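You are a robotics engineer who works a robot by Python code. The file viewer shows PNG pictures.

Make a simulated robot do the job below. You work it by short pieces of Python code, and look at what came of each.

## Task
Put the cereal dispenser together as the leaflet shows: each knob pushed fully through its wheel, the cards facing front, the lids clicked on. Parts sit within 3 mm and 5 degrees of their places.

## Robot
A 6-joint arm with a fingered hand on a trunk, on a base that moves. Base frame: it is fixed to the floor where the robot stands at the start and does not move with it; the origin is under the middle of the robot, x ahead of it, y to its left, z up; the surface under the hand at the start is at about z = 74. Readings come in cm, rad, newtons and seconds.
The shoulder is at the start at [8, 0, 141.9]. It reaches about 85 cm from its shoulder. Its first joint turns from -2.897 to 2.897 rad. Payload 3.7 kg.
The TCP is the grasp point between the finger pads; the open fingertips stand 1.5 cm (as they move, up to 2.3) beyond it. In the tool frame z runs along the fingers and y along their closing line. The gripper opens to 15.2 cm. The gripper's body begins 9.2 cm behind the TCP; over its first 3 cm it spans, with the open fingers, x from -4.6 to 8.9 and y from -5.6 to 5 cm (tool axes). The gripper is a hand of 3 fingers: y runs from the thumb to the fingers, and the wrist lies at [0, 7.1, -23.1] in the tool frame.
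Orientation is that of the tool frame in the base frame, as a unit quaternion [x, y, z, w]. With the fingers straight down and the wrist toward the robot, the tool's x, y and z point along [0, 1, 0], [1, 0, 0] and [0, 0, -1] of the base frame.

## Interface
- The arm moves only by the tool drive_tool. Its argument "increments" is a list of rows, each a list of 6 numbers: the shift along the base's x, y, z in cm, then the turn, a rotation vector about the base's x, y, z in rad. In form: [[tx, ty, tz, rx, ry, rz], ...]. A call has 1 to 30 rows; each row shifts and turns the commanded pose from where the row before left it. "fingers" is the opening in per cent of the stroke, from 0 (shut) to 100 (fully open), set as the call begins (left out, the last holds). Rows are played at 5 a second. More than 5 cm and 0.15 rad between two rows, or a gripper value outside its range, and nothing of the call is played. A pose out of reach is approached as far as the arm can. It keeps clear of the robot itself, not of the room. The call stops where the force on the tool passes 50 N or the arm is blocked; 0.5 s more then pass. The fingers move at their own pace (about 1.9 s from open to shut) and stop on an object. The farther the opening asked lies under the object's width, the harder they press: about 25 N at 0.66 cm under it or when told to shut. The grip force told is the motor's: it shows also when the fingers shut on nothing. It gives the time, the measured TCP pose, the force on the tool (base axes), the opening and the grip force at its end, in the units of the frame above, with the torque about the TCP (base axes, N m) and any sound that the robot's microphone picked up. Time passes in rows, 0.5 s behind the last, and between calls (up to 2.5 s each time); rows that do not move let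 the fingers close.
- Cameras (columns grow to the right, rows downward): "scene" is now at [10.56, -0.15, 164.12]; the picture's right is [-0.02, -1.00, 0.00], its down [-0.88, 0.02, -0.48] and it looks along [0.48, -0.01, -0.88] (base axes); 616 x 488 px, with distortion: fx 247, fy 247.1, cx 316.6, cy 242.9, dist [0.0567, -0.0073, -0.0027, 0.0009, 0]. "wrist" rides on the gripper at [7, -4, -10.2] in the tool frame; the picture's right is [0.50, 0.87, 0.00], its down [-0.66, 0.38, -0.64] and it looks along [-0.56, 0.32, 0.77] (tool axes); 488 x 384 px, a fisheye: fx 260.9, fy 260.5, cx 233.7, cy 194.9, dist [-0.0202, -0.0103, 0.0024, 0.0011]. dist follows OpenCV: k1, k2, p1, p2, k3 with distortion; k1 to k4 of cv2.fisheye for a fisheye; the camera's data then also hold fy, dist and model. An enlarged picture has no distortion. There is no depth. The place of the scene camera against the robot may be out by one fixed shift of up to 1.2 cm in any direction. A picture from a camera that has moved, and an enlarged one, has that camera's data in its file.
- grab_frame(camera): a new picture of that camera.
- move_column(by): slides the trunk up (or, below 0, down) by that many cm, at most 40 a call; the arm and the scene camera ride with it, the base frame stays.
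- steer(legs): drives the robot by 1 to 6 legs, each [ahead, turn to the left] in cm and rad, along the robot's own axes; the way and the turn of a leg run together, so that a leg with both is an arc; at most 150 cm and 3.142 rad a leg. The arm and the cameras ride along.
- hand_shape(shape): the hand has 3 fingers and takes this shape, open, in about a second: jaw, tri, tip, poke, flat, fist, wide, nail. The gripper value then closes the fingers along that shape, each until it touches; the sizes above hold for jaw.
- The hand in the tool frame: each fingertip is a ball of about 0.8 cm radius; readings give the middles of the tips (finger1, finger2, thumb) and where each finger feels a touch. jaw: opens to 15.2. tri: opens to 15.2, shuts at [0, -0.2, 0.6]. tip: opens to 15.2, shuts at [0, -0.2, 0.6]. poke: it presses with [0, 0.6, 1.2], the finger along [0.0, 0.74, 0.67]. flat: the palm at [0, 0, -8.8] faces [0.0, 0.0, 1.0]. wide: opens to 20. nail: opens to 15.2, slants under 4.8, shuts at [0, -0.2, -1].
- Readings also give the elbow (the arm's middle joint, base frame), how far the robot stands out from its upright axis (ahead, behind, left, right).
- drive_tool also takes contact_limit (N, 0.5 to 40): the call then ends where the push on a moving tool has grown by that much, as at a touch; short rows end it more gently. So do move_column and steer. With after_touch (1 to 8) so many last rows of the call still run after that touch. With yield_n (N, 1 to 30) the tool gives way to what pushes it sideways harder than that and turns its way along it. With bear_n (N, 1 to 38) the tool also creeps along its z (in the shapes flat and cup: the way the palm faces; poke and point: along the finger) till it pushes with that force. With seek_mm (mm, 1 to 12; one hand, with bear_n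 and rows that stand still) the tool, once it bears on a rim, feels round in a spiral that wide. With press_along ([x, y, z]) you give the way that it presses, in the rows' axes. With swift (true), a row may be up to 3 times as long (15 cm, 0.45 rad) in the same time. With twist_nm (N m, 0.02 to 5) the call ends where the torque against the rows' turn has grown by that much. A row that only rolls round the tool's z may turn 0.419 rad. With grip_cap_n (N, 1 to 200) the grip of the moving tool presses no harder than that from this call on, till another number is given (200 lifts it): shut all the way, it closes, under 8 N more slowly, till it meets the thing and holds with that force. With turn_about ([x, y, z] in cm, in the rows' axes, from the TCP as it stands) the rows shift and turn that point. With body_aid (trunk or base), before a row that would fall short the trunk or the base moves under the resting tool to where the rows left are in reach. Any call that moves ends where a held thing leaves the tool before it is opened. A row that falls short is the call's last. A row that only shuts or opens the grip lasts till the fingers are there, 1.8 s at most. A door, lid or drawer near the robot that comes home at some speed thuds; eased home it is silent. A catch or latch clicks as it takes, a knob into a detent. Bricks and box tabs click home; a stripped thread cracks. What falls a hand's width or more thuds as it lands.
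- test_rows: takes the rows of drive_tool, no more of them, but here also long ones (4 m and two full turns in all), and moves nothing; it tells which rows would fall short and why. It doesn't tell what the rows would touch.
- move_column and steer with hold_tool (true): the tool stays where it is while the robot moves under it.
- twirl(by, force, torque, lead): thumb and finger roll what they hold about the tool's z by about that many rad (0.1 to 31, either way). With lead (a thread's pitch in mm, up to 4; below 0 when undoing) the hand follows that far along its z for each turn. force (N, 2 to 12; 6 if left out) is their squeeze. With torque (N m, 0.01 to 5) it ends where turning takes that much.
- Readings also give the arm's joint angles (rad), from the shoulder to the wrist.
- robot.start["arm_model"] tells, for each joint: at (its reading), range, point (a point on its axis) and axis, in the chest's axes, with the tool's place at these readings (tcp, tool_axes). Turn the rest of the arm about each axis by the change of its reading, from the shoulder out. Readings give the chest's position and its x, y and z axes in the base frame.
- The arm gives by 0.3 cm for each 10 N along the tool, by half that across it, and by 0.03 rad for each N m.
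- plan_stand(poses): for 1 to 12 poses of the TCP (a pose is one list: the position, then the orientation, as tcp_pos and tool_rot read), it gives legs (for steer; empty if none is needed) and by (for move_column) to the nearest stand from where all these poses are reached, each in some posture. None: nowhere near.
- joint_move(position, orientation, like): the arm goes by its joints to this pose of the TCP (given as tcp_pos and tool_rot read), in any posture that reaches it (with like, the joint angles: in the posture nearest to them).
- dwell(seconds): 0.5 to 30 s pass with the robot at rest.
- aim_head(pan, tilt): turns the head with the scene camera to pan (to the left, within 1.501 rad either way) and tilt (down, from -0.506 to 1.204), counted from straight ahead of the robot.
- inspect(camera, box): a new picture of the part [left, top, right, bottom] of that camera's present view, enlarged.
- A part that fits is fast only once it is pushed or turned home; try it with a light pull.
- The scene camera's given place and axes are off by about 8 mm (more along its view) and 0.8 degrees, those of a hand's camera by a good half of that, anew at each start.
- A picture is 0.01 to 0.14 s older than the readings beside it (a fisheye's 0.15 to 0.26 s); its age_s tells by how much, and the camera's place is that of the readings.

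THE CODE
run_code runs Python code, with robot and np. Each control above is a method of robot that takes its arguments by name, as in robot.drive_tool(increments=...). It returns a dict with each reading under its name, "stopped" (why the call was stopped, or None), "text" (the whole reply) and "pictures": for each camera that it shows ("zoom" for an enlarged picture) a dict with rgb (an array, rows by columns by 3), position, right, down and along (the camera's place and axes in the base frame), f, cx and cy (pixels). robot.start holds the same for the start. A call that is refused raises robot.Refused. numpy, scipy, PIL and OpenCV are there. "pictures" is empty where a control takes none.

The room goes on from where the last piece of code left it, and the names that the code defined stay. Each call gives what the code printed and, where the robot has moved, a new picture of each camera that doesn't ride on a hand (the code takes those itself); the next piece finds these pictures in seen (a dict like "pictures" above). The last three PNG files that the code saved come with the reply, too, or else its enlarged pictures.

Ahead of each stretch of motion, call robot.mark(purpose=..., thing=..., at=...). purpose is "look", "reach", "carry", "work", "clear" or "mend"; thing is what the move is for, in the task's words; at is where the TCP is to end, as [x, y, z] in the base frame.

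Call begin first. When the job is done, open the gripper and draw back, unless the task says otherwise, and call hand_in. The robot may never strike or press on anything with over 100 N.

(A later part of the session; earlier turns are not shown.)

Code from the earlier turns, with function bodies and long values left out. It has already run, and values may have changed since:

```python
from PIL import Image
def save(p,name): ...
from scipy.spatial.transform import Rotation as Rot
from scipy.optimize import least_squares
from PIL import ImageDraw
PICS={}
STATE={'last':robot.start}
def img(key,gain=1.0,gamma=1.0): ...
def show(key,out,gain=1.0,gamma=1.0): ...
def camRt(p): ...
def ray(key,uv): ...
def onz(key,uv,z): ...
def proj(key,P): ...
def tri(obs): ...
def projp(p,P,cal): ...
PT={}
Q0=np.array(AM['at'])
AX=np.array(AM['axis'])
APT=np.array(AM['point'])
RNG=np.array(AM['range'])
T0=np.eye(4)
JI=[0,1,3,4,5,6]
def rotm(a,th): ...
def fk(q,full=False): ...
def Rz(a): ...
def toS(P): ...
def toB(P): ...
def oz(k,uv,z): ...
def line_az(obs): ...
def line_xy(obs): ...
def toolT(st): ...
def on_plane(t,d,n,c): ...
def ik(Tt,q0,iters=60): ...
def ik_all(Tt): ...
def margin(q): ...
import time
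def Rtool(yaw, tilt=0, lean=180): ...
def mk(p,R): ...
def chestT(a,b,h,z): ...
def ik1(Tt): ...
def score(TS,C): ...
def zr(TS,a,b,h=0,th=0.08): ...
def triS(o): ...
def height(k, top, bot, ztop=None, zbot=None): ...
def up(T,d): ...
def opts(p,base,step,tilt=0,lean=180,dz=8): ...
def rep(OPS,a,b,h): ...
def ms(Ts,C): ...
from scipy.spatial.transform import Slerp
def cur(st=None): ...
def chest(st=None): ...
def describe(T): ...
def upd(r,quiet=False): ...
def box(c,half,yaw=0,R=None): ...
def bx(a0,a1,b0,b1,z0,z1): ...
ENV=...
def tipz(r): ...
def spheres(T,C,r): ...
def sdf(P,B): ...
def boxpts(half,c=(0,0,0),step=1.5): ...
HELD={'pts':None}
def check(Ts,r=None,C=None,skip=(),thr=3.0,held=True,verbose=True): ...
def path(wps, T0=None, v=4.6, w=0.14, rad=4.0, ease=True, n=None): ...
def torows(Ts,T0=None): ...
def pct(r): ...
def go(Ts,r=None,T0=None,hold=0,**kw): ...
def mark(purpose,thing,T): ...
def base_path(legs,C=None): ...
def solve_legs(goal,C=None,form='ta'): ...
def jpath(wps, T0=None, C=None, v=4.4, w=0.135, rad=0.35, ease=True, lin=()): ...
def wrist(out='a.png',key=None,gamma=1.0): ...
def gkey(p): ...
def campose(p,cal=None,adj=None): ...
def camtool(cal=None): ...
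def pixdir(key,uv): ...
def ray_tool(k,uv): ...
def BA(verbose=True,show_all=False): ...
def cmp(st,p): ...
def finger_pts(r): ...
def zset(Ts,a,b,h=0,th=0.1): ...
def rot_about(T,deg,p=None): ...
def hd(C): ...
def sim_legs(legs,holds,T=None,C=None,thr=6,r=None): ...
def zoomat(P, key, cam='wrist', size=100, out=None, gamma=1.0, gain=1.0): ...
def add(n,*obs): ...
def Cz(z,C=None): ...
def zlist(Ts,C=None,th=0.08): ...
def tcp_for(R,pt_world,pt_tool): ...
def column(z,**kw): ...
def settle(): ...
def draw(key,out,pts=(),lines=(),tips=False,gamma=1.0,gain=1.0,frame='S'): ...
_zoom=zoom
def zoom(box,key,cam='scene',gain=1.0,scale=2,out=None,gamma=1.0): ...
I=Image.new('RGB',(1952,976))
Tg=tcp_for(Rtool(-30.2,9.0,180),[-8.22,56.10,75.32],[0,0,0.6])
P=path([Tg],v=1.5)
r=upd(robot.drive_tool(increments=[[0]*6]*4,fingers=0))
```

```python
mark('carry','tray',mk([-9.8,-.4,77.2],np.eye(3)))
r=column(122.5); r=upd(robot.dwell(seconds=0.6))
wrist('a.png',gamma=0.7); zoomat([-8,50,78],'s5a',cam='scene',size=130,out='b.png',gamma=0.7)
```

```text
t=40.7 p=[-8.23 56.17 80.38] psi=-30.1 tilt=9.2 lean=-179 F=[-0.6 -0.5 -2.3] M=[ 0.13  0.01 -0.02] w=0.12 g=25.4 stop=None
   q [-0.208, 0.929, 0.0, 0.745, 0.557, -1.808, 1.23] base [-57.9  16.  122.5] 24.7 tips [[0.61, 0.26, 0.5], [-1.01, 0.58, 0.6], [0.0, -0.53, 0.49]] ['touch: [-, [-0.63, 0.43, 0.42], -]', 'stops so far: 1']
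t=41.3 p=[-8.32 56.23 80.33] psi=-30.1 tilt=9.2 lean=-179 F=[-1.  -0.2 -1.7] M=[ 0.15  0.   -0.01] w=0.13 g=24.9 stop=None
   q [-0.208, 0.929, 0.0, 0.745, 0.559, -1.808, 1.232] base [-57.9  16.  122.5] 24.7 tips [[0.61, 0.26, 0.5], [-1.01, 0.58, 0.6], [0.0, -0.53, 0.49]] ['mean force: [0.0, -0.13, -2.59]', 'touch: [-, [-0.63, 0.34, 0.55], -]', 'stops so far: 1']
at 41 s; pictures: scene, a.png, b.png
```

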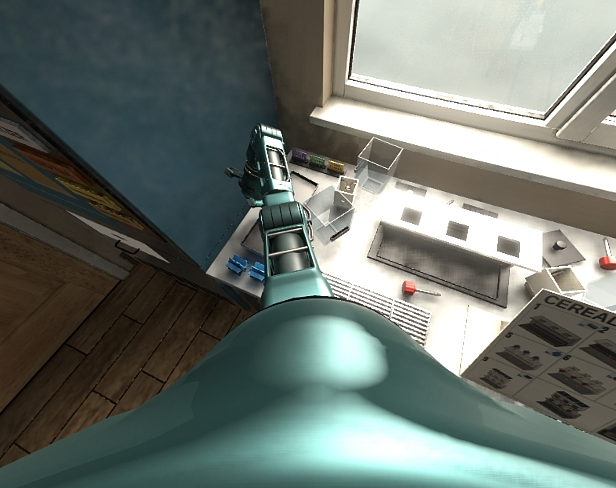

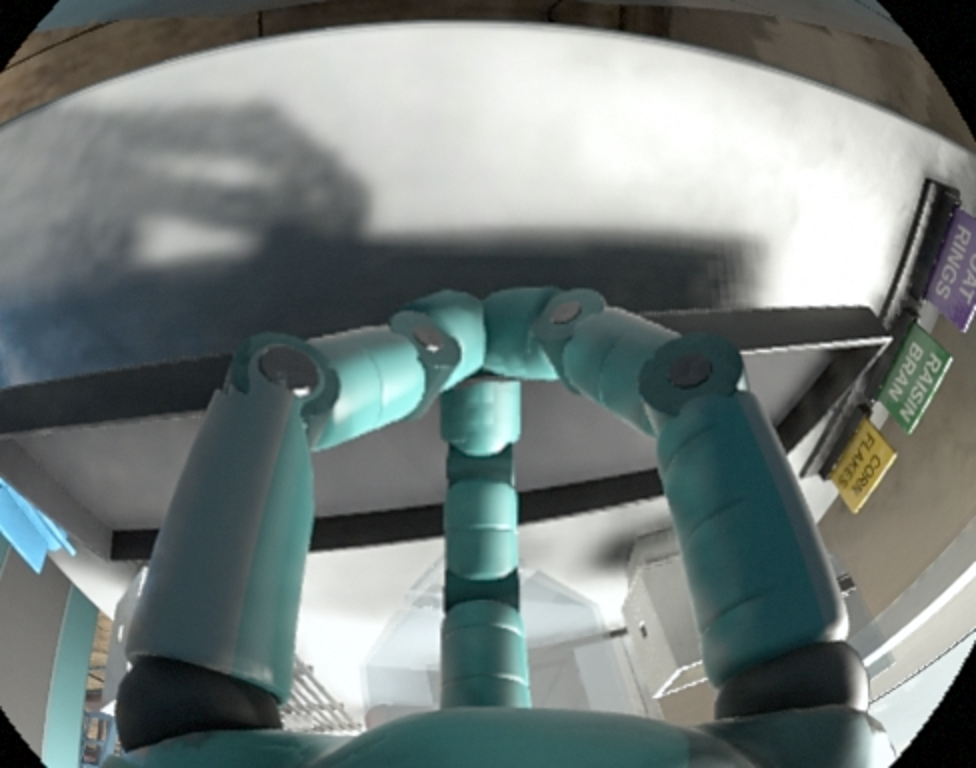

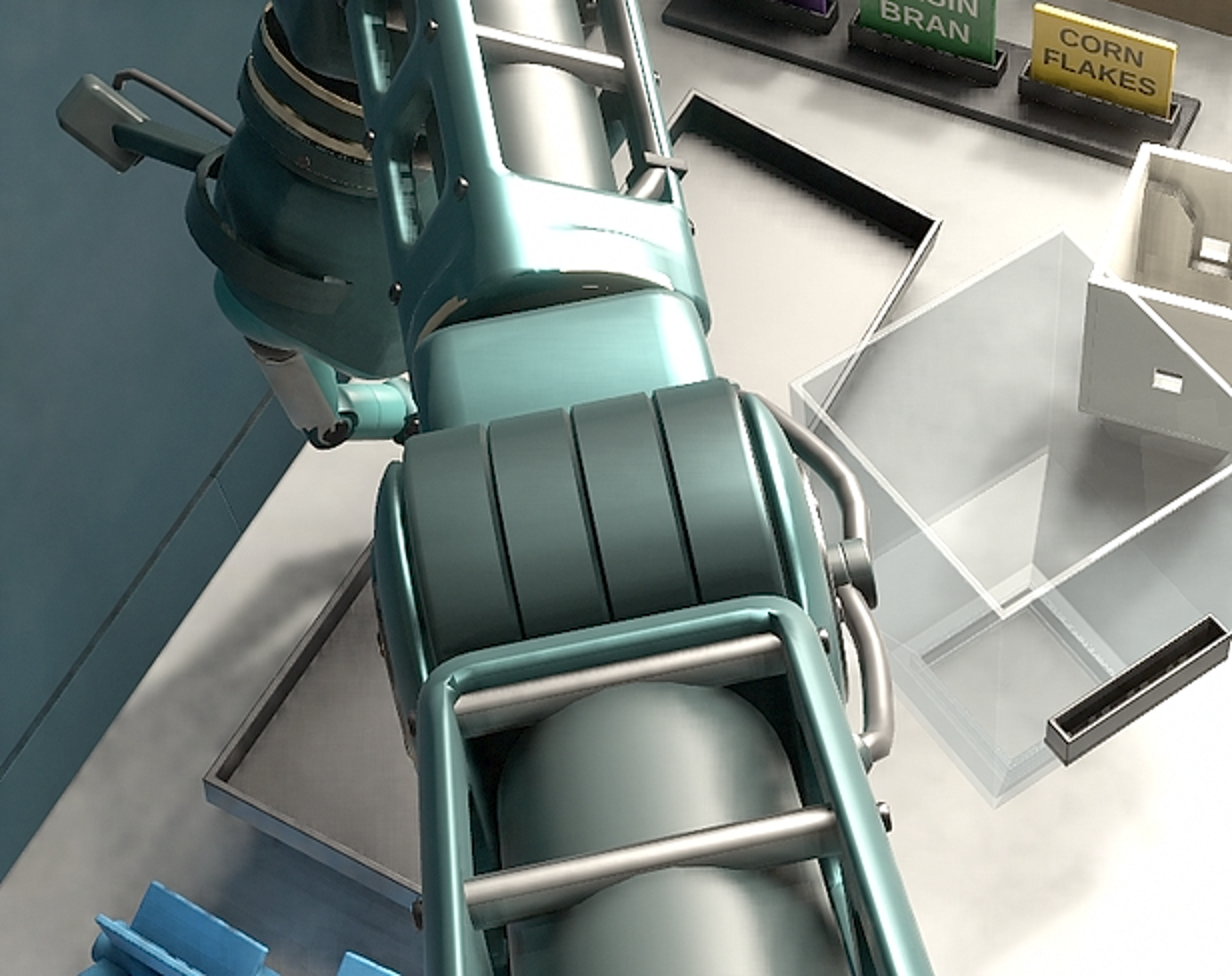

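```python
def mosaic(keys,out,gamma=1.0,gain=1.0):
    ims=[img(k,gain,gamma) for k in keys]; I=Image.new('RGB',(sum(i.width for i in ims),max(i.height for i in ims))); x=0
    for i in ims: I.paste(i,(x,0)); x+=i.width
    I.save(out)
def fitpose(obs,T0,prior=None,verbose=True):
    # obs: (key, uv, model point) ; or (key, uv, (p0,p1)) for a point on a model line. T in S frame
    def mkT(x): return mk(T0[:3,3]+x[3:],Rot.from_rotvec(x[:3]).as_matrix()@T0[:3,:3])
    def errs(T):
        out=[]
        for k,uv,m in obs:
            m=np.array(m,float); u=proj(k,toB(m@T[:3,:3].T+T[:3,3]))
            if m.ndim==1: out.append(u-uv)
            else:
                d=u[1]-u[0]; d/=np.linalg.norm(d); out.append(np.array([d[0]*(uv[1]-u[0][1])-d[1]*(uv[0]-u[0][0])]))
        return out
    sg=np.array(prior if prior is not None else [1,1,1,30,30,30],float)
    s=least_squares(lambda x:np.r_[np.concatenate(errs(mkT(x)))/2.0,x/sg],np.zeros(6),x_scale=[.05,.05,.05,1,1,1])
    T=mkT(s.x); sd=np.sqrt(np.diag(np.linalg.inv(s.jac.T@s.jac)))
    if verbose: print('fit',pstr(T),'res',[round(float(np.linalg.norm(e)),1) for e in errs(T)],'sd deg',np.degrees(sd[:3]).round(2),'cm',sd[3:].round(2))
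    return T
def pstr(T):
    y,p,r=Rot.from_matrix(T[:3,:3]).as_euler('ZYX',degrees=True); return f"p={np.round(T[:3,3],2)} yaw={y:.2f} pitch={p:.2f} roll={r:.2f}"
zoom([30,240,110,320],'w6a',cam='wrist'); zoom([370,140,470,240],'w6b',cam='wrist')
mosaic(['w6a','w6b'],'a.png',gamma=0.6)
```

```text
at 41 s; pictures: a.png
```

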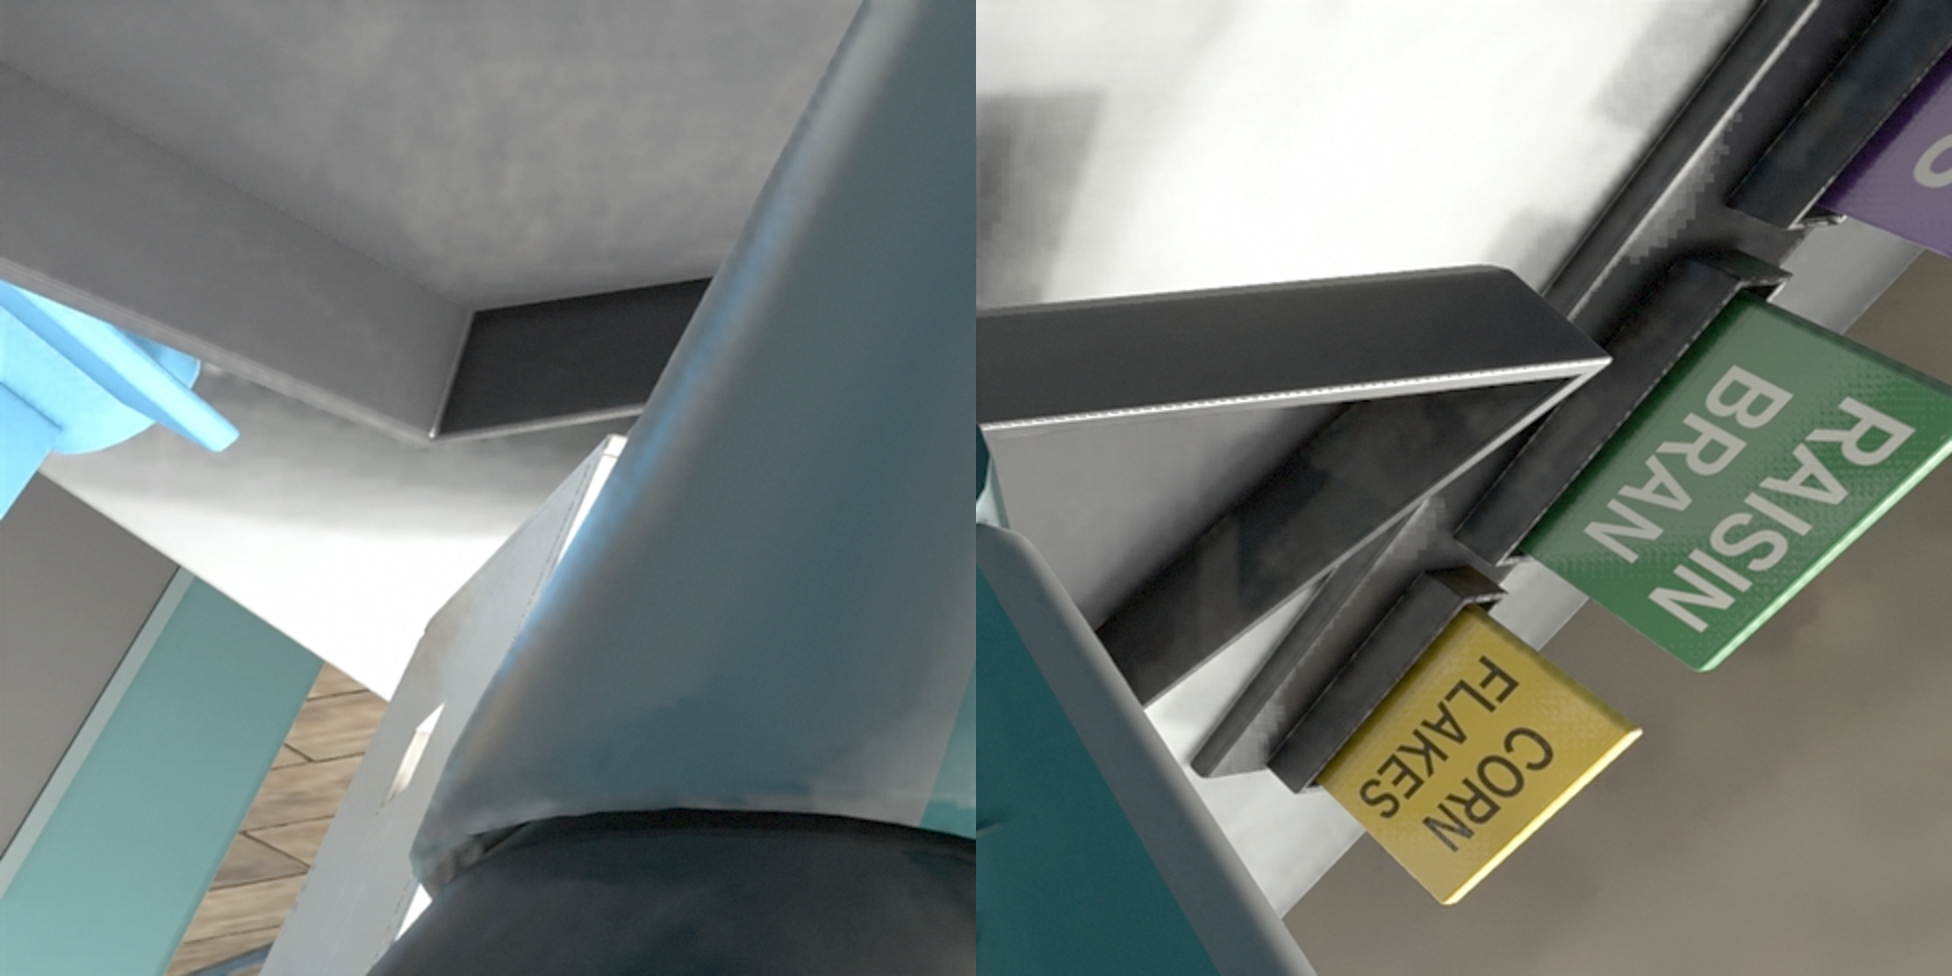

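```python
TL,TW,TH=17.0,5.47,1.7
NLc,NRc,FLc,FRc=[-TL,TW,TH],[-TL,-TW,TH],[TL,TW,TH],[TL,-TW,TH]
obs=[('w6a',(428,445),NRc),('w6b',(636,358),FLc),('w6b',(170,708),(FLc,FRc)),('w6b',(5,423),(FLc,NLc)),('w6a',(640,415),(NRc,FRc)),('w6a',(0,277),(NRc,NLc)),
('s5a',(203,778),NLc),('s5a',(692,89),FLc),('s5a',(942,221),FRc)]
Tt=fitpose(obs,mk([-8.2,50.5,77.5],np.eye(3)))
print('far bottom edge',(Tt@np.array([[TL,-TW,0,1],[-TL,-TW,0,1]]).T).T[:,:3])
Tin=np.linalg.inv(cur())@Tt
print('tips in tray frame',(np.linalg.inv(Tin)@np.c_[STATE['last']['fingertips'],np.ones(3)].T).T[:,:3])
```

```text
fit p=[-8.15 50.8  77.27] yaw=-1.06 pitch=1.61 roll=13.40 res [2.3, 1.6, 1.1, 2.2, 1.7, 0.9, 1.1, 2.2, 2.0] sd deg [0.15 0.07 0.09] cm [0.03 0.02 0.01]
far bottom edge [[  8.708  45.162  75.529]
 [-25.273  45.793  76.483]]
tips in tray frame [[ 0.245  6.291  1.232]
 [-0.234  4.716  1.401]
 [-0.727  6.105  1.096]]
at 41 s; pictures: none, as the robot has not moved
```

```python
print('prop',triS([('w2e',(653,669)),('w3c',(461,618))]))
ENV['prop']=bx(-30,-15,-20,-18,74,98); ENV['leaflet']=box([-25.8,-32.5,87.3],[0.5,21.5,15.4],R=rotm(np.array([0,1,0.]),np.radians(29.7)))
ENV.pop('tray',None)
def objT(p,yaw=0,pitch=0,roll=0): return mk(p,Rot.from_euler('ZYX',[yaw,pitch,roll],degrees=True).as_matrix())
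def hold(Tin_,pts): HELD['T']=Tin_; HELD['pts']=pts@Tin_[:3,:3].T+Tin_[:3,3]
def H(To): return To@np.linalg.inv(HELD['T'])
hold(Tin,boxpts([TL,TW,0.85],[0,0,0.85]))
C2=Cz(139); T1=up(cur(),139-chest()[2,3])
check([up(cur(),d) for d in np.linspace(0,16.5,8)],C=[Cz(122.5+d) for d in np.linspace(0,16.5,8)])
W=[H(objT([-5,42,97],20,0,-2)),H(objT([-3,26,96],55,0,-4)),H(objT([-8,12,93],86,0,0)),H(objT([-11.8,5,88],90,0,2)),H(objT([-11.5,3,82.5],90,0,2)),H(objT([-5.3,-0.33,77.2],90,0,2))]
for w in W: print(describe(w),score(w,C2))
P=path(W,T0=T1,v=3.5,w=0.1); check(P,C=C2,thr=4)
print([round(float(score(T,C2)[0]),2) for T in P])
```

```text
prop (array([-15.055, -19.66 ,  74.277]), [0.04, 0.04])
n=8 min margin 0.20 at 4 q=[-0.21   0.925  0.     0.752  0.559 -1.811  1.237] maxjump 0.00 end q=[-0.21   0.925  0.     0.752  0.559 -1.811  1.237] clear: {'table*': (1.53, 'held', 0), 'ho1*': (2.35, 'held', 0), 'h1*': (2.89, 'held', 5), 'w1*': (2.23, 'held', 0), 'w2*': (2.92, 'held', 0)}
p=[-7.41 47.55 98.5 ] psi=-7.6 tilt=18.5 lean=146 (np.float64(-0.19998947526032085), array([-0.193,  0.847,  0.   ,  0.984,  0.232, -2.207,  0.909]))
p=[-8.19 29.19 97.29] psi=27.6 tilt=20.2 lean=178 (np.float64(-0.4661657277761164), array([ 0.108,  0.469,  0.   ,  1.661, -0.341, -2.473, -0.331]))
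p=[-13.99  12.06  94.71] psi=58.2 tilt=16.9 lean=-144 (np.float64(-0.17656238609359187), array([ 0.583,  0.242,  0.   ,  1.933, -0.534, -2.184, -1.44 ]))
p=[-17.72   4.64  89.92] psi=62.0 tilt=15.4 lean=-135 (np.float64(0.06450251213700708), array([ 0.817,  0.165,  0.   ,  1.848, -0.482, -1.943, -1.635]))
p=[-17.42   2.64  84.42] psi=62.0 tilt=15.4 lean=-135 (np.float64(0.2752693215569364), array([ 0.866,  0.163,  0.   ,  1.637, -0.451, -1.732, -1.579]))
p=[-11.22  -0.69  79.12] psi=62.0 tilt=15.4 lean=-135 (np.float64(0.5246633810303585), array([ 0.876,  0.401,  0.   ,  1.081, -0.448, -1.441, -1.45 ]))
n=25 min margin -0.48 at 9 q=[ 0.028  0.53   0.     1.562 -0.201 -2.489 -0.025] maxjump 0.23 end q=[ 0.876  0.401  0.     1.081 -0.448 -1.441 -1.45 ] clear: {'h1*': (2.09, 'held', 17), 'top*': (1.18, 'held', 20), 'k1': (0.64, 'fing2', 23), 'k1*': (1.3, 'held', 22), 'prop*': (2.68, 'held', 22), 'base*': (1.91, 'held', 24), 'top': (1.95, 'fing1', 24), 'table*': (3.01, 'held', 24), 'base': (2.42, 'fing2', 24), 'back*': (2.77, 'held', 24), 'table': (3.52, 'fing2', 24)}
[0.14, 0.05, -0.03, -0.12, -0.2, -0.29, -0.37, -0.43, -0.47, -0.48, -0.48, -0.46, -0.43, -0.38, -0.32, -0.25, -0.17, -0.09, -0.0, 0.1, 0.22, 0.33, 0.44, 0.53, 0.52]
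at 41 s; pictures: none, as the robot has not moved
```

```python
from scipy.interpolate import BSpline
def fk_batch(Q):
    n=len(Q); R=np.tile(np.eye(3),(n,1,1)); t=np.zeros((n,3)); pts=[]
    for j,i in enumerate(JI):
        pts.append(np.einsum('nij,j->ni',R,APT[i])+t)
        Ri=Rot.from_rotvec(np.outer(Q[:,j]-Q0[i],AX[i]/np.linalg.norm(AX[i]))).as_matrix()
        t=t+np.einsum('nij,nj->ni',R,APT[i]-Ri@APT[i]); R=R@Ri
    return R@T0[:3,:3],np.einsum('nij,j->ni',R,T0[:3,3])+t,pts
def optpath(Tgoal,Tstart=None,C=None,r=None,clear=3.0,K=3,N=24,lim=0.12,level=0,skip=(),init=None,hclear=None,verbose=True):
    C=chest() if C is None else C; Ci=np.linalg.inv(C); Ts=cur() if Tstart is None else Tstart
    if r is None: r=STATE['last']['width']/2+0.8
    qa=ik1(Ci@Ts)[0][JI]; qb=ik1(Ci@Tgoal)[0][JI]
    n=K+2; k=min(3,n-1); kn=np.r_[[0]*k,np.linspace(0,1,n-k+1),[1]*k]
    def basis(u): return BSpline(kn,np.eye(n),k)(u)
    B=basis(np.linspace(0,1,N)); gre=np.array([kn[i+1:i+k+1].mean() for i in range(n)])
    S,_=spheres(np.eye(4),None,r); nh=0
    if HELD['pts'] is not None:
        hp=HELD['pts'][::max(1,len(HELD['pts'])//120)]; nh=len(hp); S=np.r_[S,np.c_[hp,np.zeros(nh)]]
    bs=[v for kx,v in ENV.items() if kx not in skip]; Bc=np.array([b[0] for b in bs]); Bh=np.array([b[1] for b in bs]); BR=np.array([b[2] for b in bs])
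    f=np.linspace(0,1,5)[None,:,None]
    def world(Q):
        R,t,pts=fk_batch(Q); R=C[:3,:3]@R; t=t@C[:3,:3].T+C[:3,3]; pts=[p@C[:3,:3].T+C[:3,3] for p in pts]; return R,t,pts
    def dist(R,t,pts):
        X=np.einsum('nij,sj->nsi',R,S[:,:3])+t[:,None]
        X=np.concatenate([X,pts[2][:,None]*(1-f)+pts[4][:,None]*f,pts[1][:,None]*(1-f)+pts[2][:,None]*f],1); rad=np.r_[S[:,3],[5.5]*5,[6]*5]
        q=np.abs(np.matmul(X.reshape(1,-1,3)-Bc[:,None],BR))-Bh[:,None]
        d=np.linalg.norm(np.maximum(q,0),axis=2)+np.minimum(q.max(2),0)
        return (d.reshape(len(bs),len(t),-1)-rad).min(2).T
    d0=dist(*world(np.array([qa,qb]))); u=np.linspace(0,1,N)[:,None]
    need=np.minimum(clear,np.minimum(d0[0]+u*12,d0[1]+(1-u)*12))
    lo=np.minimum(RNG[JI,0]+lim,np.minimum(qa,qb)); hi=np.maximum(RNG[JI,1]-lim,np.maximum(qa,qb)); lo[2]=min(0.36,qa[2],qb[2])
    def res(x):
        Q=B@np.r_[qa[None],x.reshape(-1,6),qb[None]]; R,t,pts=world(Q)
        dR=Rot.from_matrix(R[1:]@R[:-1].transpose(0,2,1)).as_rotvec()
        out=[np.diff(t,axis=0).ravel()*0.3,dR.ravel()*8,np.diff(Q,axis=0).ravel()*3,np.maximum(lo-Q,0).ravel()*150,np.maximum(Q-hi,0).ravel()*150,np.maximum(need-dist(R,t,pts),0).ravel()*3]
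        out.append(np.maximum(Q[:,4]+0.15,0)*100)
        if level: out.append(level*(R@HELD['T'][:3,2])[:,:2].ravel())
        return np.concatenate(out)
    x0=(qa+gre[1:-1,None]*(qb-qa))
    if init is not None:
        qs=np.array([qa]+[ik1(Ci@T)[0][JI] for T in init]+[qb]); x0=np.array([np.interp(gre[1:-1],np.linspace(0,1,len(qs)),qs[:,j]) for j in range(6)]).T
    s=least_squares(res,x0.ravel(),max_nfev=40,diff_step=None)
    uu=np.linspace(0,1,121); R,t,_=world(basis(uu)@np.r_[qa[None],s.x.reshape(-1,6),qb[None]])
    t=t+(Ts[:3,3]-t[0])*(1-uu[:,None])+(Tgoal[:3,3]-t[-1])*uu[:,None]
    D=[mk(p,Rr) for p,Rr in zip(t,R)]; D[0]=Ts; D[-1]=Tgoal
    return D
def lin(A,B,n=20):
    rv=Rot.from_matrix(B[:3,:3]@A[:3,:3].T).as_rotvec()
    return [mk(A[:3,3]+f*(B[:3,3]-A[:3,3]),Rot.from_rotvec(f*rv).as_matrix()@A[:3,:3]) for f in np.linspace(0,1,n+1)]
def resample(dense,v=4.4,w=0.135,sm=2.0,ease=True):
    P=np.array([T[:3,3] for T in dense]); R=Rot.from_matrix([T[:3,:3] for T in dense])
    L=np.maximum(np.maximum(np.linalg.norm(np.diff(P,axis=0),axis=1),(R[1:]*R[:-1].inv()).magnitude()*v/w),1e-6)
    s=np.r_[0,np.cumsum(L)]; sl=Slerp(s,R)
    N=max(1,int(np.ceil(s[-1]/v+(1.5 if ease and s[-1]>1.2*v else 0)))); wt=np.ones(N)
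    if ease and N>=4: wt[0]=0.6;wt[-1]=0.3;wt[-2]=0.7
    us=np.minimum(np.cumsum(wt)/wt.sum()*s[-1],s[-1]); out=[]
    for u in us:
        b=min(sm,u,s[-1]-u); uu=np.clip(u+np.linspace(-b,b,9),0,s[-1])
        out.append(mk([np.interp(uu,s,P[:,k]).mean() for k in range(3)],sl(uu).mean().as_matrix()))
    return out
t0=time.time()
C2=Cz(141); T1=up(cur(),141-chest()[2,3]); Tpre=H(objT([-11.5,3,83.5],90,0,1))
D=optpath(Tpre,T1,C2,K=4,level=4,clear=3.0,init=[H(objT([2,42,97],20,0,-2)),H(objT([5,22,96],55,0,-4)),H(objT([-8,10,93],86,0,0))])
P=resample(D,v=3.5,w=0.1); check(P,C=C2,thr=4); print(time.time()-t0)
for T in P[::2]: print(pstr(T@Tin),round(float(score(T,C2)[0]),2))
```

```text
Traceback (most recent call last):
  File "code51", line 64, in <module>
    D=optpath(Tpre,T1,C2,K=4,level=4,clear=3.0,init=[H(objT([2,42,97],20,0,-2)),H(objT([5,22,96],55,0,-4)),H(objT([-8,10,93],86,0,0))])
  File "code51", line 42, in optpath
    qs=np.array([qa]+[ik1(Ci@T)[0][JI] for T in init]+[qb]); x0=np.array([np.interp(gre[1:-1],np.linspace(0,1,len(qs)),qs[:,j]) for j in range(6)]).T
                      ~~~~~~~~~~~~^^^^
TypeError: 'NoneType' object is not subscriptable
at 41 s; pictures: none, as the robot has not moved
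```

```python
t0=time.time()
D=optpath(Tpre,T1,C2,K=4,level=4,clear=3.0)
P=resample(D,v=3.5,w=0.1); check(P,C=C2,thr=4); print(time.time()-t0)
for T in P[::2]: print(pstr(T@Tin),round(float(score(T,C2)[0]),2))
```

```text
n=29 min margin 0.07 at 6 q=[ 0.071  0.971  0.     0.539  0.098 -1.888  0.477] maxjump 0.16 end q=[ 0.872  0.148  0.     1.614 -0.44  -1.682 -1.559] clear: {'h1*': (2.93, 'held', 7), 'top*': (-0.55, 'held', 23), 'back*': (2.56, 'held', 22), 'leaflet*': (2.96, 'held', 24), 'k1*': (3.83, 'held', 26)}
15.545587062835693
p=[-6.81 49.25 95.61] yaw=1.01 pitch=-0.09 roll=11.43 0.18
p=[-2.42 43.51 94.97] yaw=8.55 pitch=-2.96 roll=5.22 0.13
p=[ 1.3  37.56 94.3 ] yaw=16.12 pitch=-2.69 roll=1.41 0.08
p=[ 4.91 31.71 93.77] yaw=23.79 pitch=-2.84 roll=0.29 0.07
p=[ 9.44 26.66 94.54] yaw=31.50 pitch=-8.11 roll=-0.74 0.12
p=[13.16 22.99 97.26] yaw=38.57 pitch=-16.32 roll=-5.19 0.12
p=[ 14.34  19.29 100.68] yaw=46.85 pitch=-22.39 roll=-13.01 0.12
p=[ 11.86  14.76 102.77] yaw=56.55 pitch=-22.35 roll=-21.98 0.12
p=[  7.35  11.02 100.97] yaw=62.13 pitch=-16.21 roll=-24.02 0.12
p=[ 2.65  8.31 97.14] yaw=65.23 pitch=-9.27 roll=-20.66 0.12
p=[-2.36  6.27 92.76] yaw=68.36 pitch=-3.20 roll=-14.67 0.12
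p=[-7.78  4.81 88.27] yaw=72.50 pitch=1.37 roll=-6.81 0.13
p=[-13.41   3.95  83.95] yaw=78.50 pitch=3.45 roll=2.32 0.16
p=[-14.53   3.39  82.07] yaw=87.13 pitch=1.11 roll=5.34 0.26
p=[-11.5   3.   83.5] yaw=90.00 pitch=0.00 roll=1.00 0.33
at 41 s; pictures: none, as the robot has not moved
```

```python
t0=time.time()
C2=Cz(147); T1=up(cur(),147-chest()[2,3]); Tpre=H(objT([-11.8,3,91.5],90,0,1))
print(score(Tpre,C2))
ini=[H(objT([-2,36,98],25,0,0)),H(objT([0,18,96],60,0,0)),H(objT([-5,8,94],85,0,0))]
for T in ini: print(score(T,C2))
D=optpath(Tpre,T1,C2,K=4,level=10,clear=3.5,lim=0.1)
P=resample(D,v=3.5,w=0.1); check(P,C=C2,thr=4); print(time.time()-t0)
for T in P[::2]: print(pstr(T@Tin),round(float(score(T,C2)[0]),2))
```

```text
(np.float64(0.257560430773496), array([ 0.876,  0.146,  0.   ,  1.693, -0.444, -1.75 , -1.595]))
(np.float64(-0.0644320680144519), array([-0.056,  0.769,  0.   ,  0.889,  0.148, -2.072,  0.618]))
(np.float64(-0.15195528285825644), array([ 0.342,  0.463,  0.   ,  1.379, -0.333, -2.159, -0.576]))
(np.float64(0.11643087146120257), array([ 0.67 ,  0.281,  0.   ,  1.594, -0.459, -1.891, -1.342]))
n=21 min margin 0.09 at 5 q=[-0.041  0.902  0.     0.585  0.131 -1.909  0.62 ] maxjump 0.17 end q=[ 0.876  0.146  0.     1.693 -0.444 -1.75  -1.595] clear: {'h2*': (2.85, 'held', 14), 'h1*': (3.95, 'held', 16), 'leaflet*': (3.97, 'held', 20)}
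15.061660528182983
p=[ -7.63  49.42 101.54] yaw=0.71 pitch=0.96 roll=10.64 0.18
p=[ -5.17  44.25 100.5 ] yaw=8.28 pitch=-0.14 roll=2.53 0.12
p=[-1.79 38.48 98.58] yaw=17.89 pitch=0.35 roll=-1.09 0.09
p=[ 1.45 32.9  96.18] yaw=27.70 pitch=0.38 roll=-0.39 0.1
p=[ 4.1  27.13 94.46] yaw=37.67 pitch=-0.47 roll=0.49 0.1
p=[ 5.61 21.1  93.71] yaw=47.55 pitch=-0.79 roll=0.06 0.1
p=[ 5.17 15.17 93.31] yaw=57.27 pitch=-0.30 roll=-0.58 0.1
p=[ 2.02 10.34 92.78] yaw=67.10 pitch=0.04 roll=-0.51 0.1
p=[-3.2   7.19 92.28] yaw=76.66 pitch=-0.23 roll=-0.07 0.13
p=[-9.01  4.58 91.87] yaw=85.74 pitch=-0.25 roll=0.50 0.2
p=[-11.8   3.   91.5] yaw=90.00 pitch=0.00 roll=1.00 0.26
at 41 s; pictures: none, as the robot has not moved
```

```python
mark('carry','tray',mk([-11.2,-.7,77.2],np.eye(3)))
r=column(147); settle()
zoom([30,240,110,320],'w7a',cam='wrist'); zoom([370,140,470,240],'w7b',cam='wrist')
mosaic(['w7a','w7b'],'a.png',gamma=0.6)
```

```text
t=45.0 p=[ -8.37  56.1  104.89] psi=-30.5 tilt=9.0 lean=178 F=[ 0.5  0.6 -2.4] M=[ 0.14 -0.    0.  ] w=0.13 g=25.2 stop=None
   q [-0.208, 0.934, 0.0, 0.735, 0.559, -1.806, 1.239] base [-57.9  15.9 147. ] 24.7 tips [[0.61, 0.26, 0.5], [-1.01, 0.58, 0.6], [0.0, -0.53, 0.49]] ['touch: [-, [-0.61, 0.38, 0.55], -]', 'stops so far: 1']
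at 45 s; pictures: scene, a.png
```

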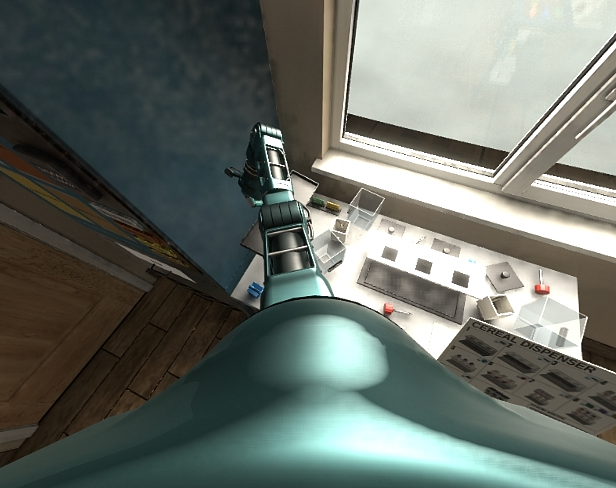

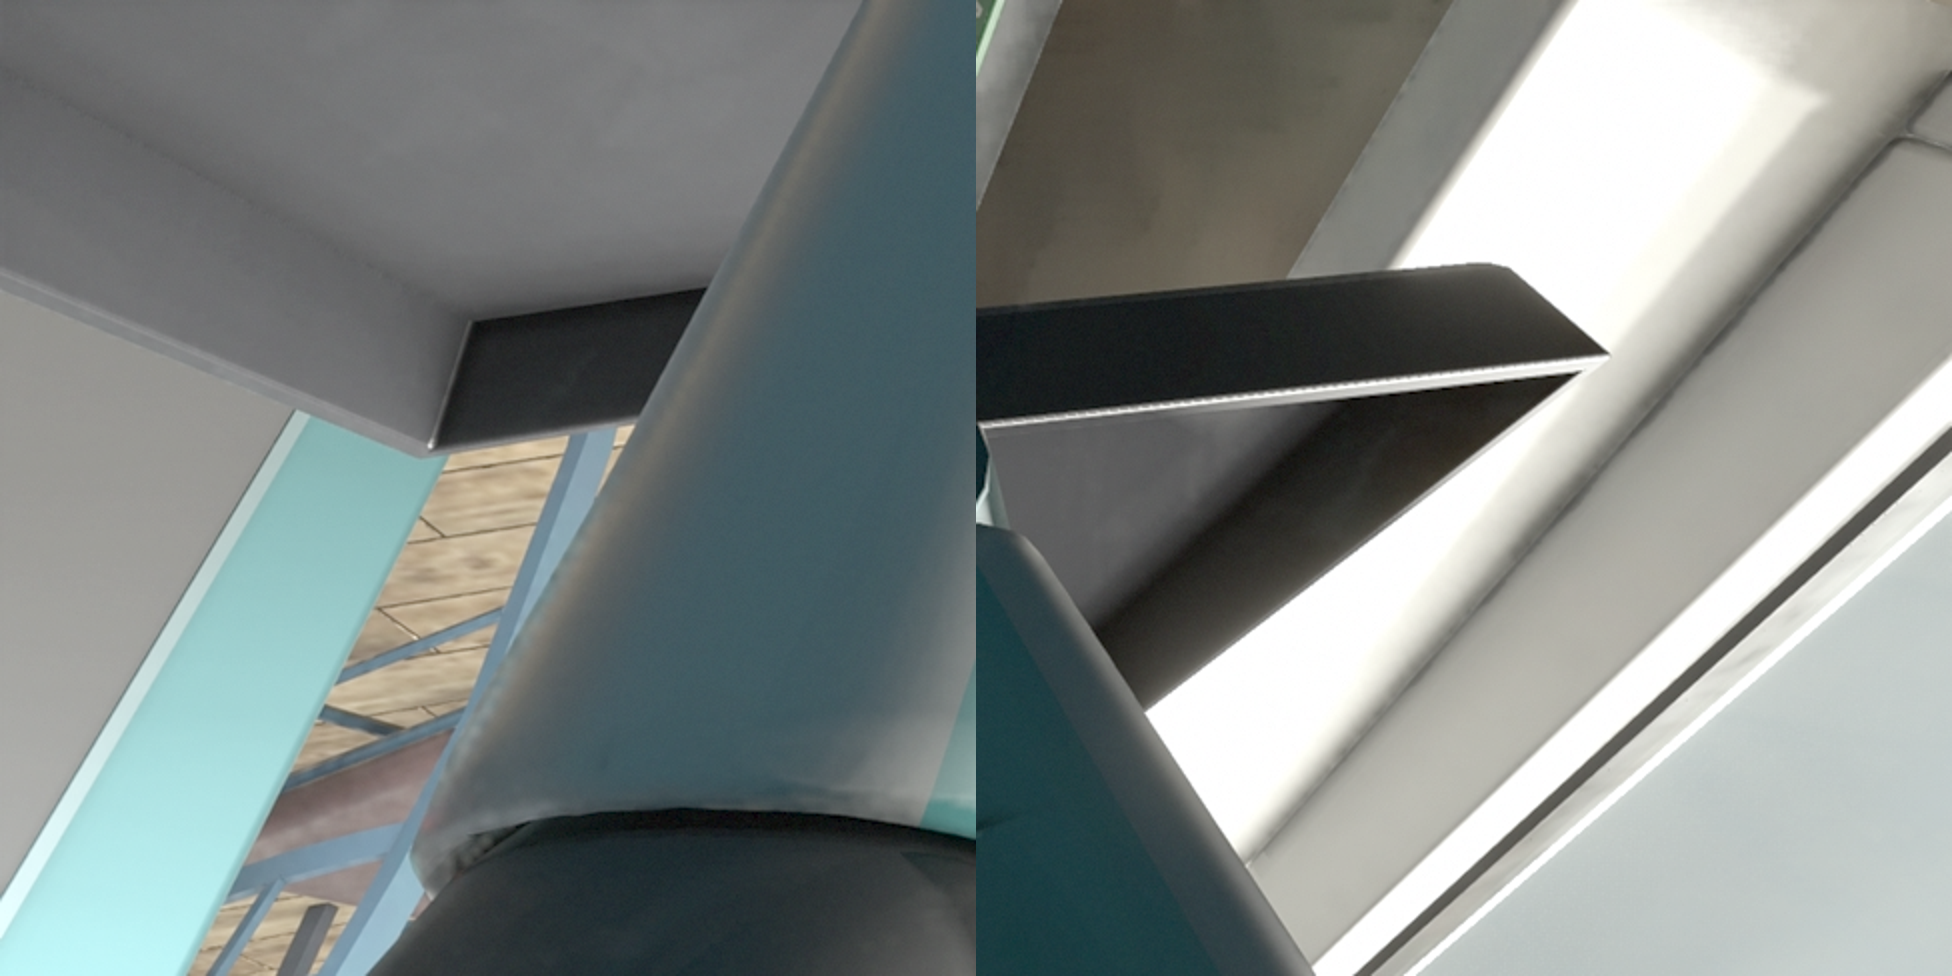

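```python
def rebase(D,T=None):
    # shift a dense path so that it starts at the present pose and still ends at its goal
    T=cur() if T is None else T; dp=T[:3,3]-D[0][:3,3]; rv=Rot.from_matrix(T[:3,:3]@D[0][:3,:3].T).as_rotvec(); n=len(D)-1
    return [mk(A[:3,3]+dp*(1-i/n),Rot.from_rotvec(rv*(1-i/n)).as_matrix()@A[:3,:3]) for i,A in enumerate(D)]
P=resample(rebase(D),v=3.2,w=0.09); check(P,thr=4)
r=go(P,hold=2)
wrist('a.png',gamma=0.7); zoomat([-8,2,86],'s8a',cam='scene',size=150,out='b.png')
```

```text
n=23 min margin 0.07 at 5 q=[-0.073  0.939  0.     0.533  0.162 -1.886  0.706] maxjump 0.15 end q=[ 0.871  0.146  0.     1.693 -0.445 -1.751 -1.591] clear: {'h2*': (2.73, 'held', 16), 'leaflet*': (3.97, 'held', 22)}
t=50.5 p=[-17.84   2.67  93.29] psi=62.5 tilt=15.7 lean=-138 F=[ 0.4 -0.6 -2.8] M=[0.03 0.12 0.03] w=0.14 g=24.9 stop=None
   q [0.873, 0.147, 0.0, 1.693, -0.45, -1.749, -1.599] base [-58.   15.8 147. ] 24.7 tips [[0.6, 0.29, 0.35], [-1.01, 0.58, 0.6], [0.0, -0.57, 0.57]] ['mean force: [-0.19, 0.08, -2.78]', 'touch: [-, [-0.6, 0.37, 0.52], -]', "joints allow a turn about the tool's z of: [0.349, -1.222]", 'stops so far: 1']
at 51 s; pictures: scene, a.png, b.png
```

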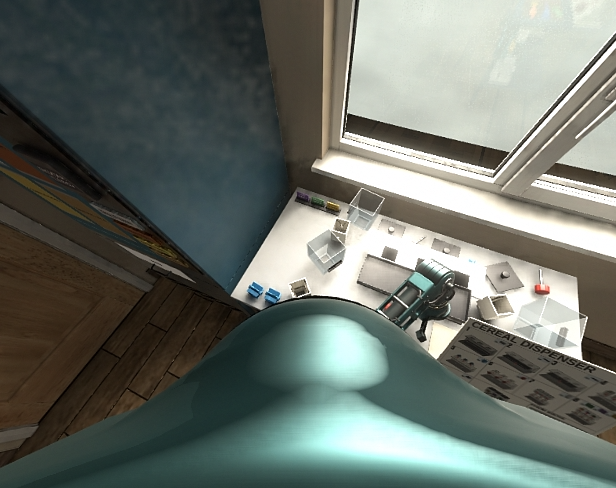

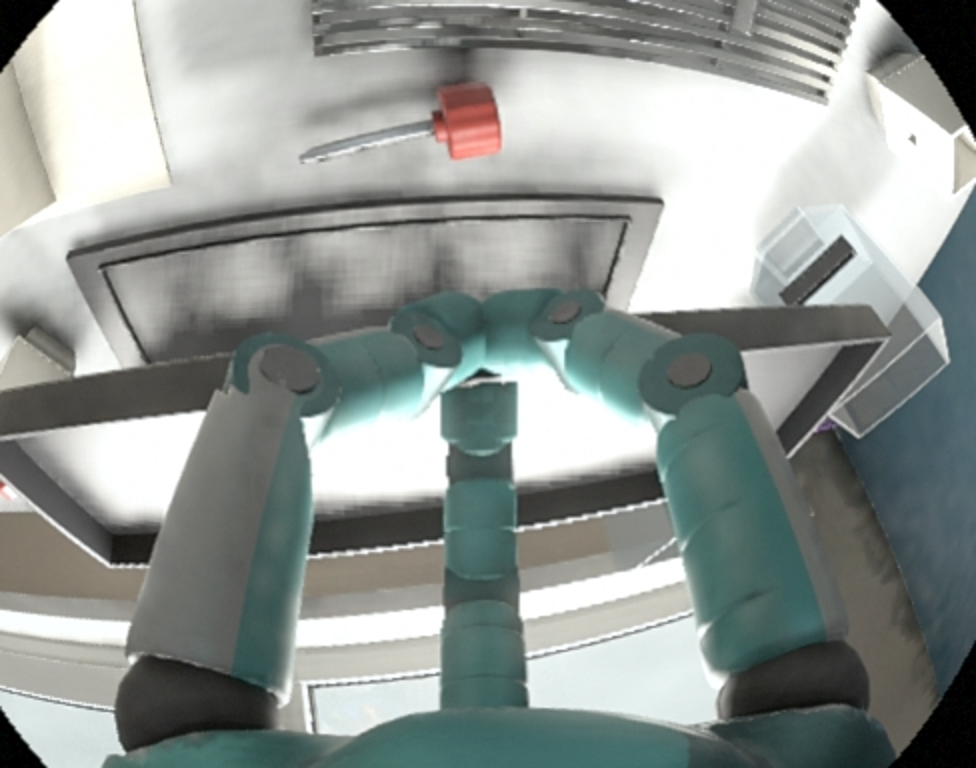

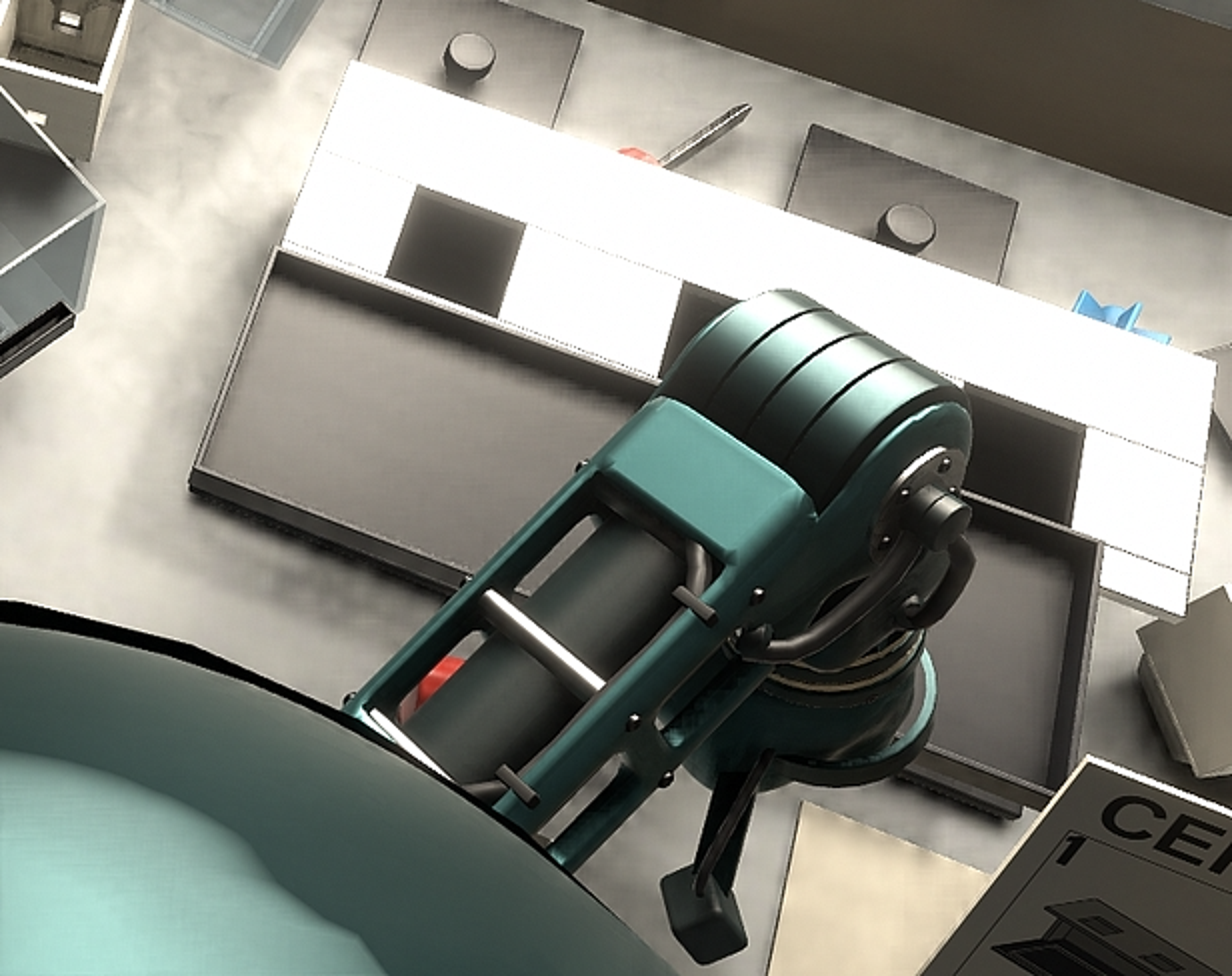

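```python
zoomat([-9.5,16.5,75.5],'w8a',size=60); zoomat([-9.5,-17.3,75.5],'w8b',size=60); mosaic(['w8a','w8b'],'a.png',gamma=0.7)
zoomat([-16.2,2,76.2],'w8c',size=120,out='b.png')
zoom([30,240,110,320],'w8d',cam='wrist'); zoom([370,140,470,240],'w8e',cam='wrist'); mosaic(['w8d','w8e'],'c.png',gamma=0.7)
```

```text
at 51 s; pictures: a.png, b.png, c.png
```

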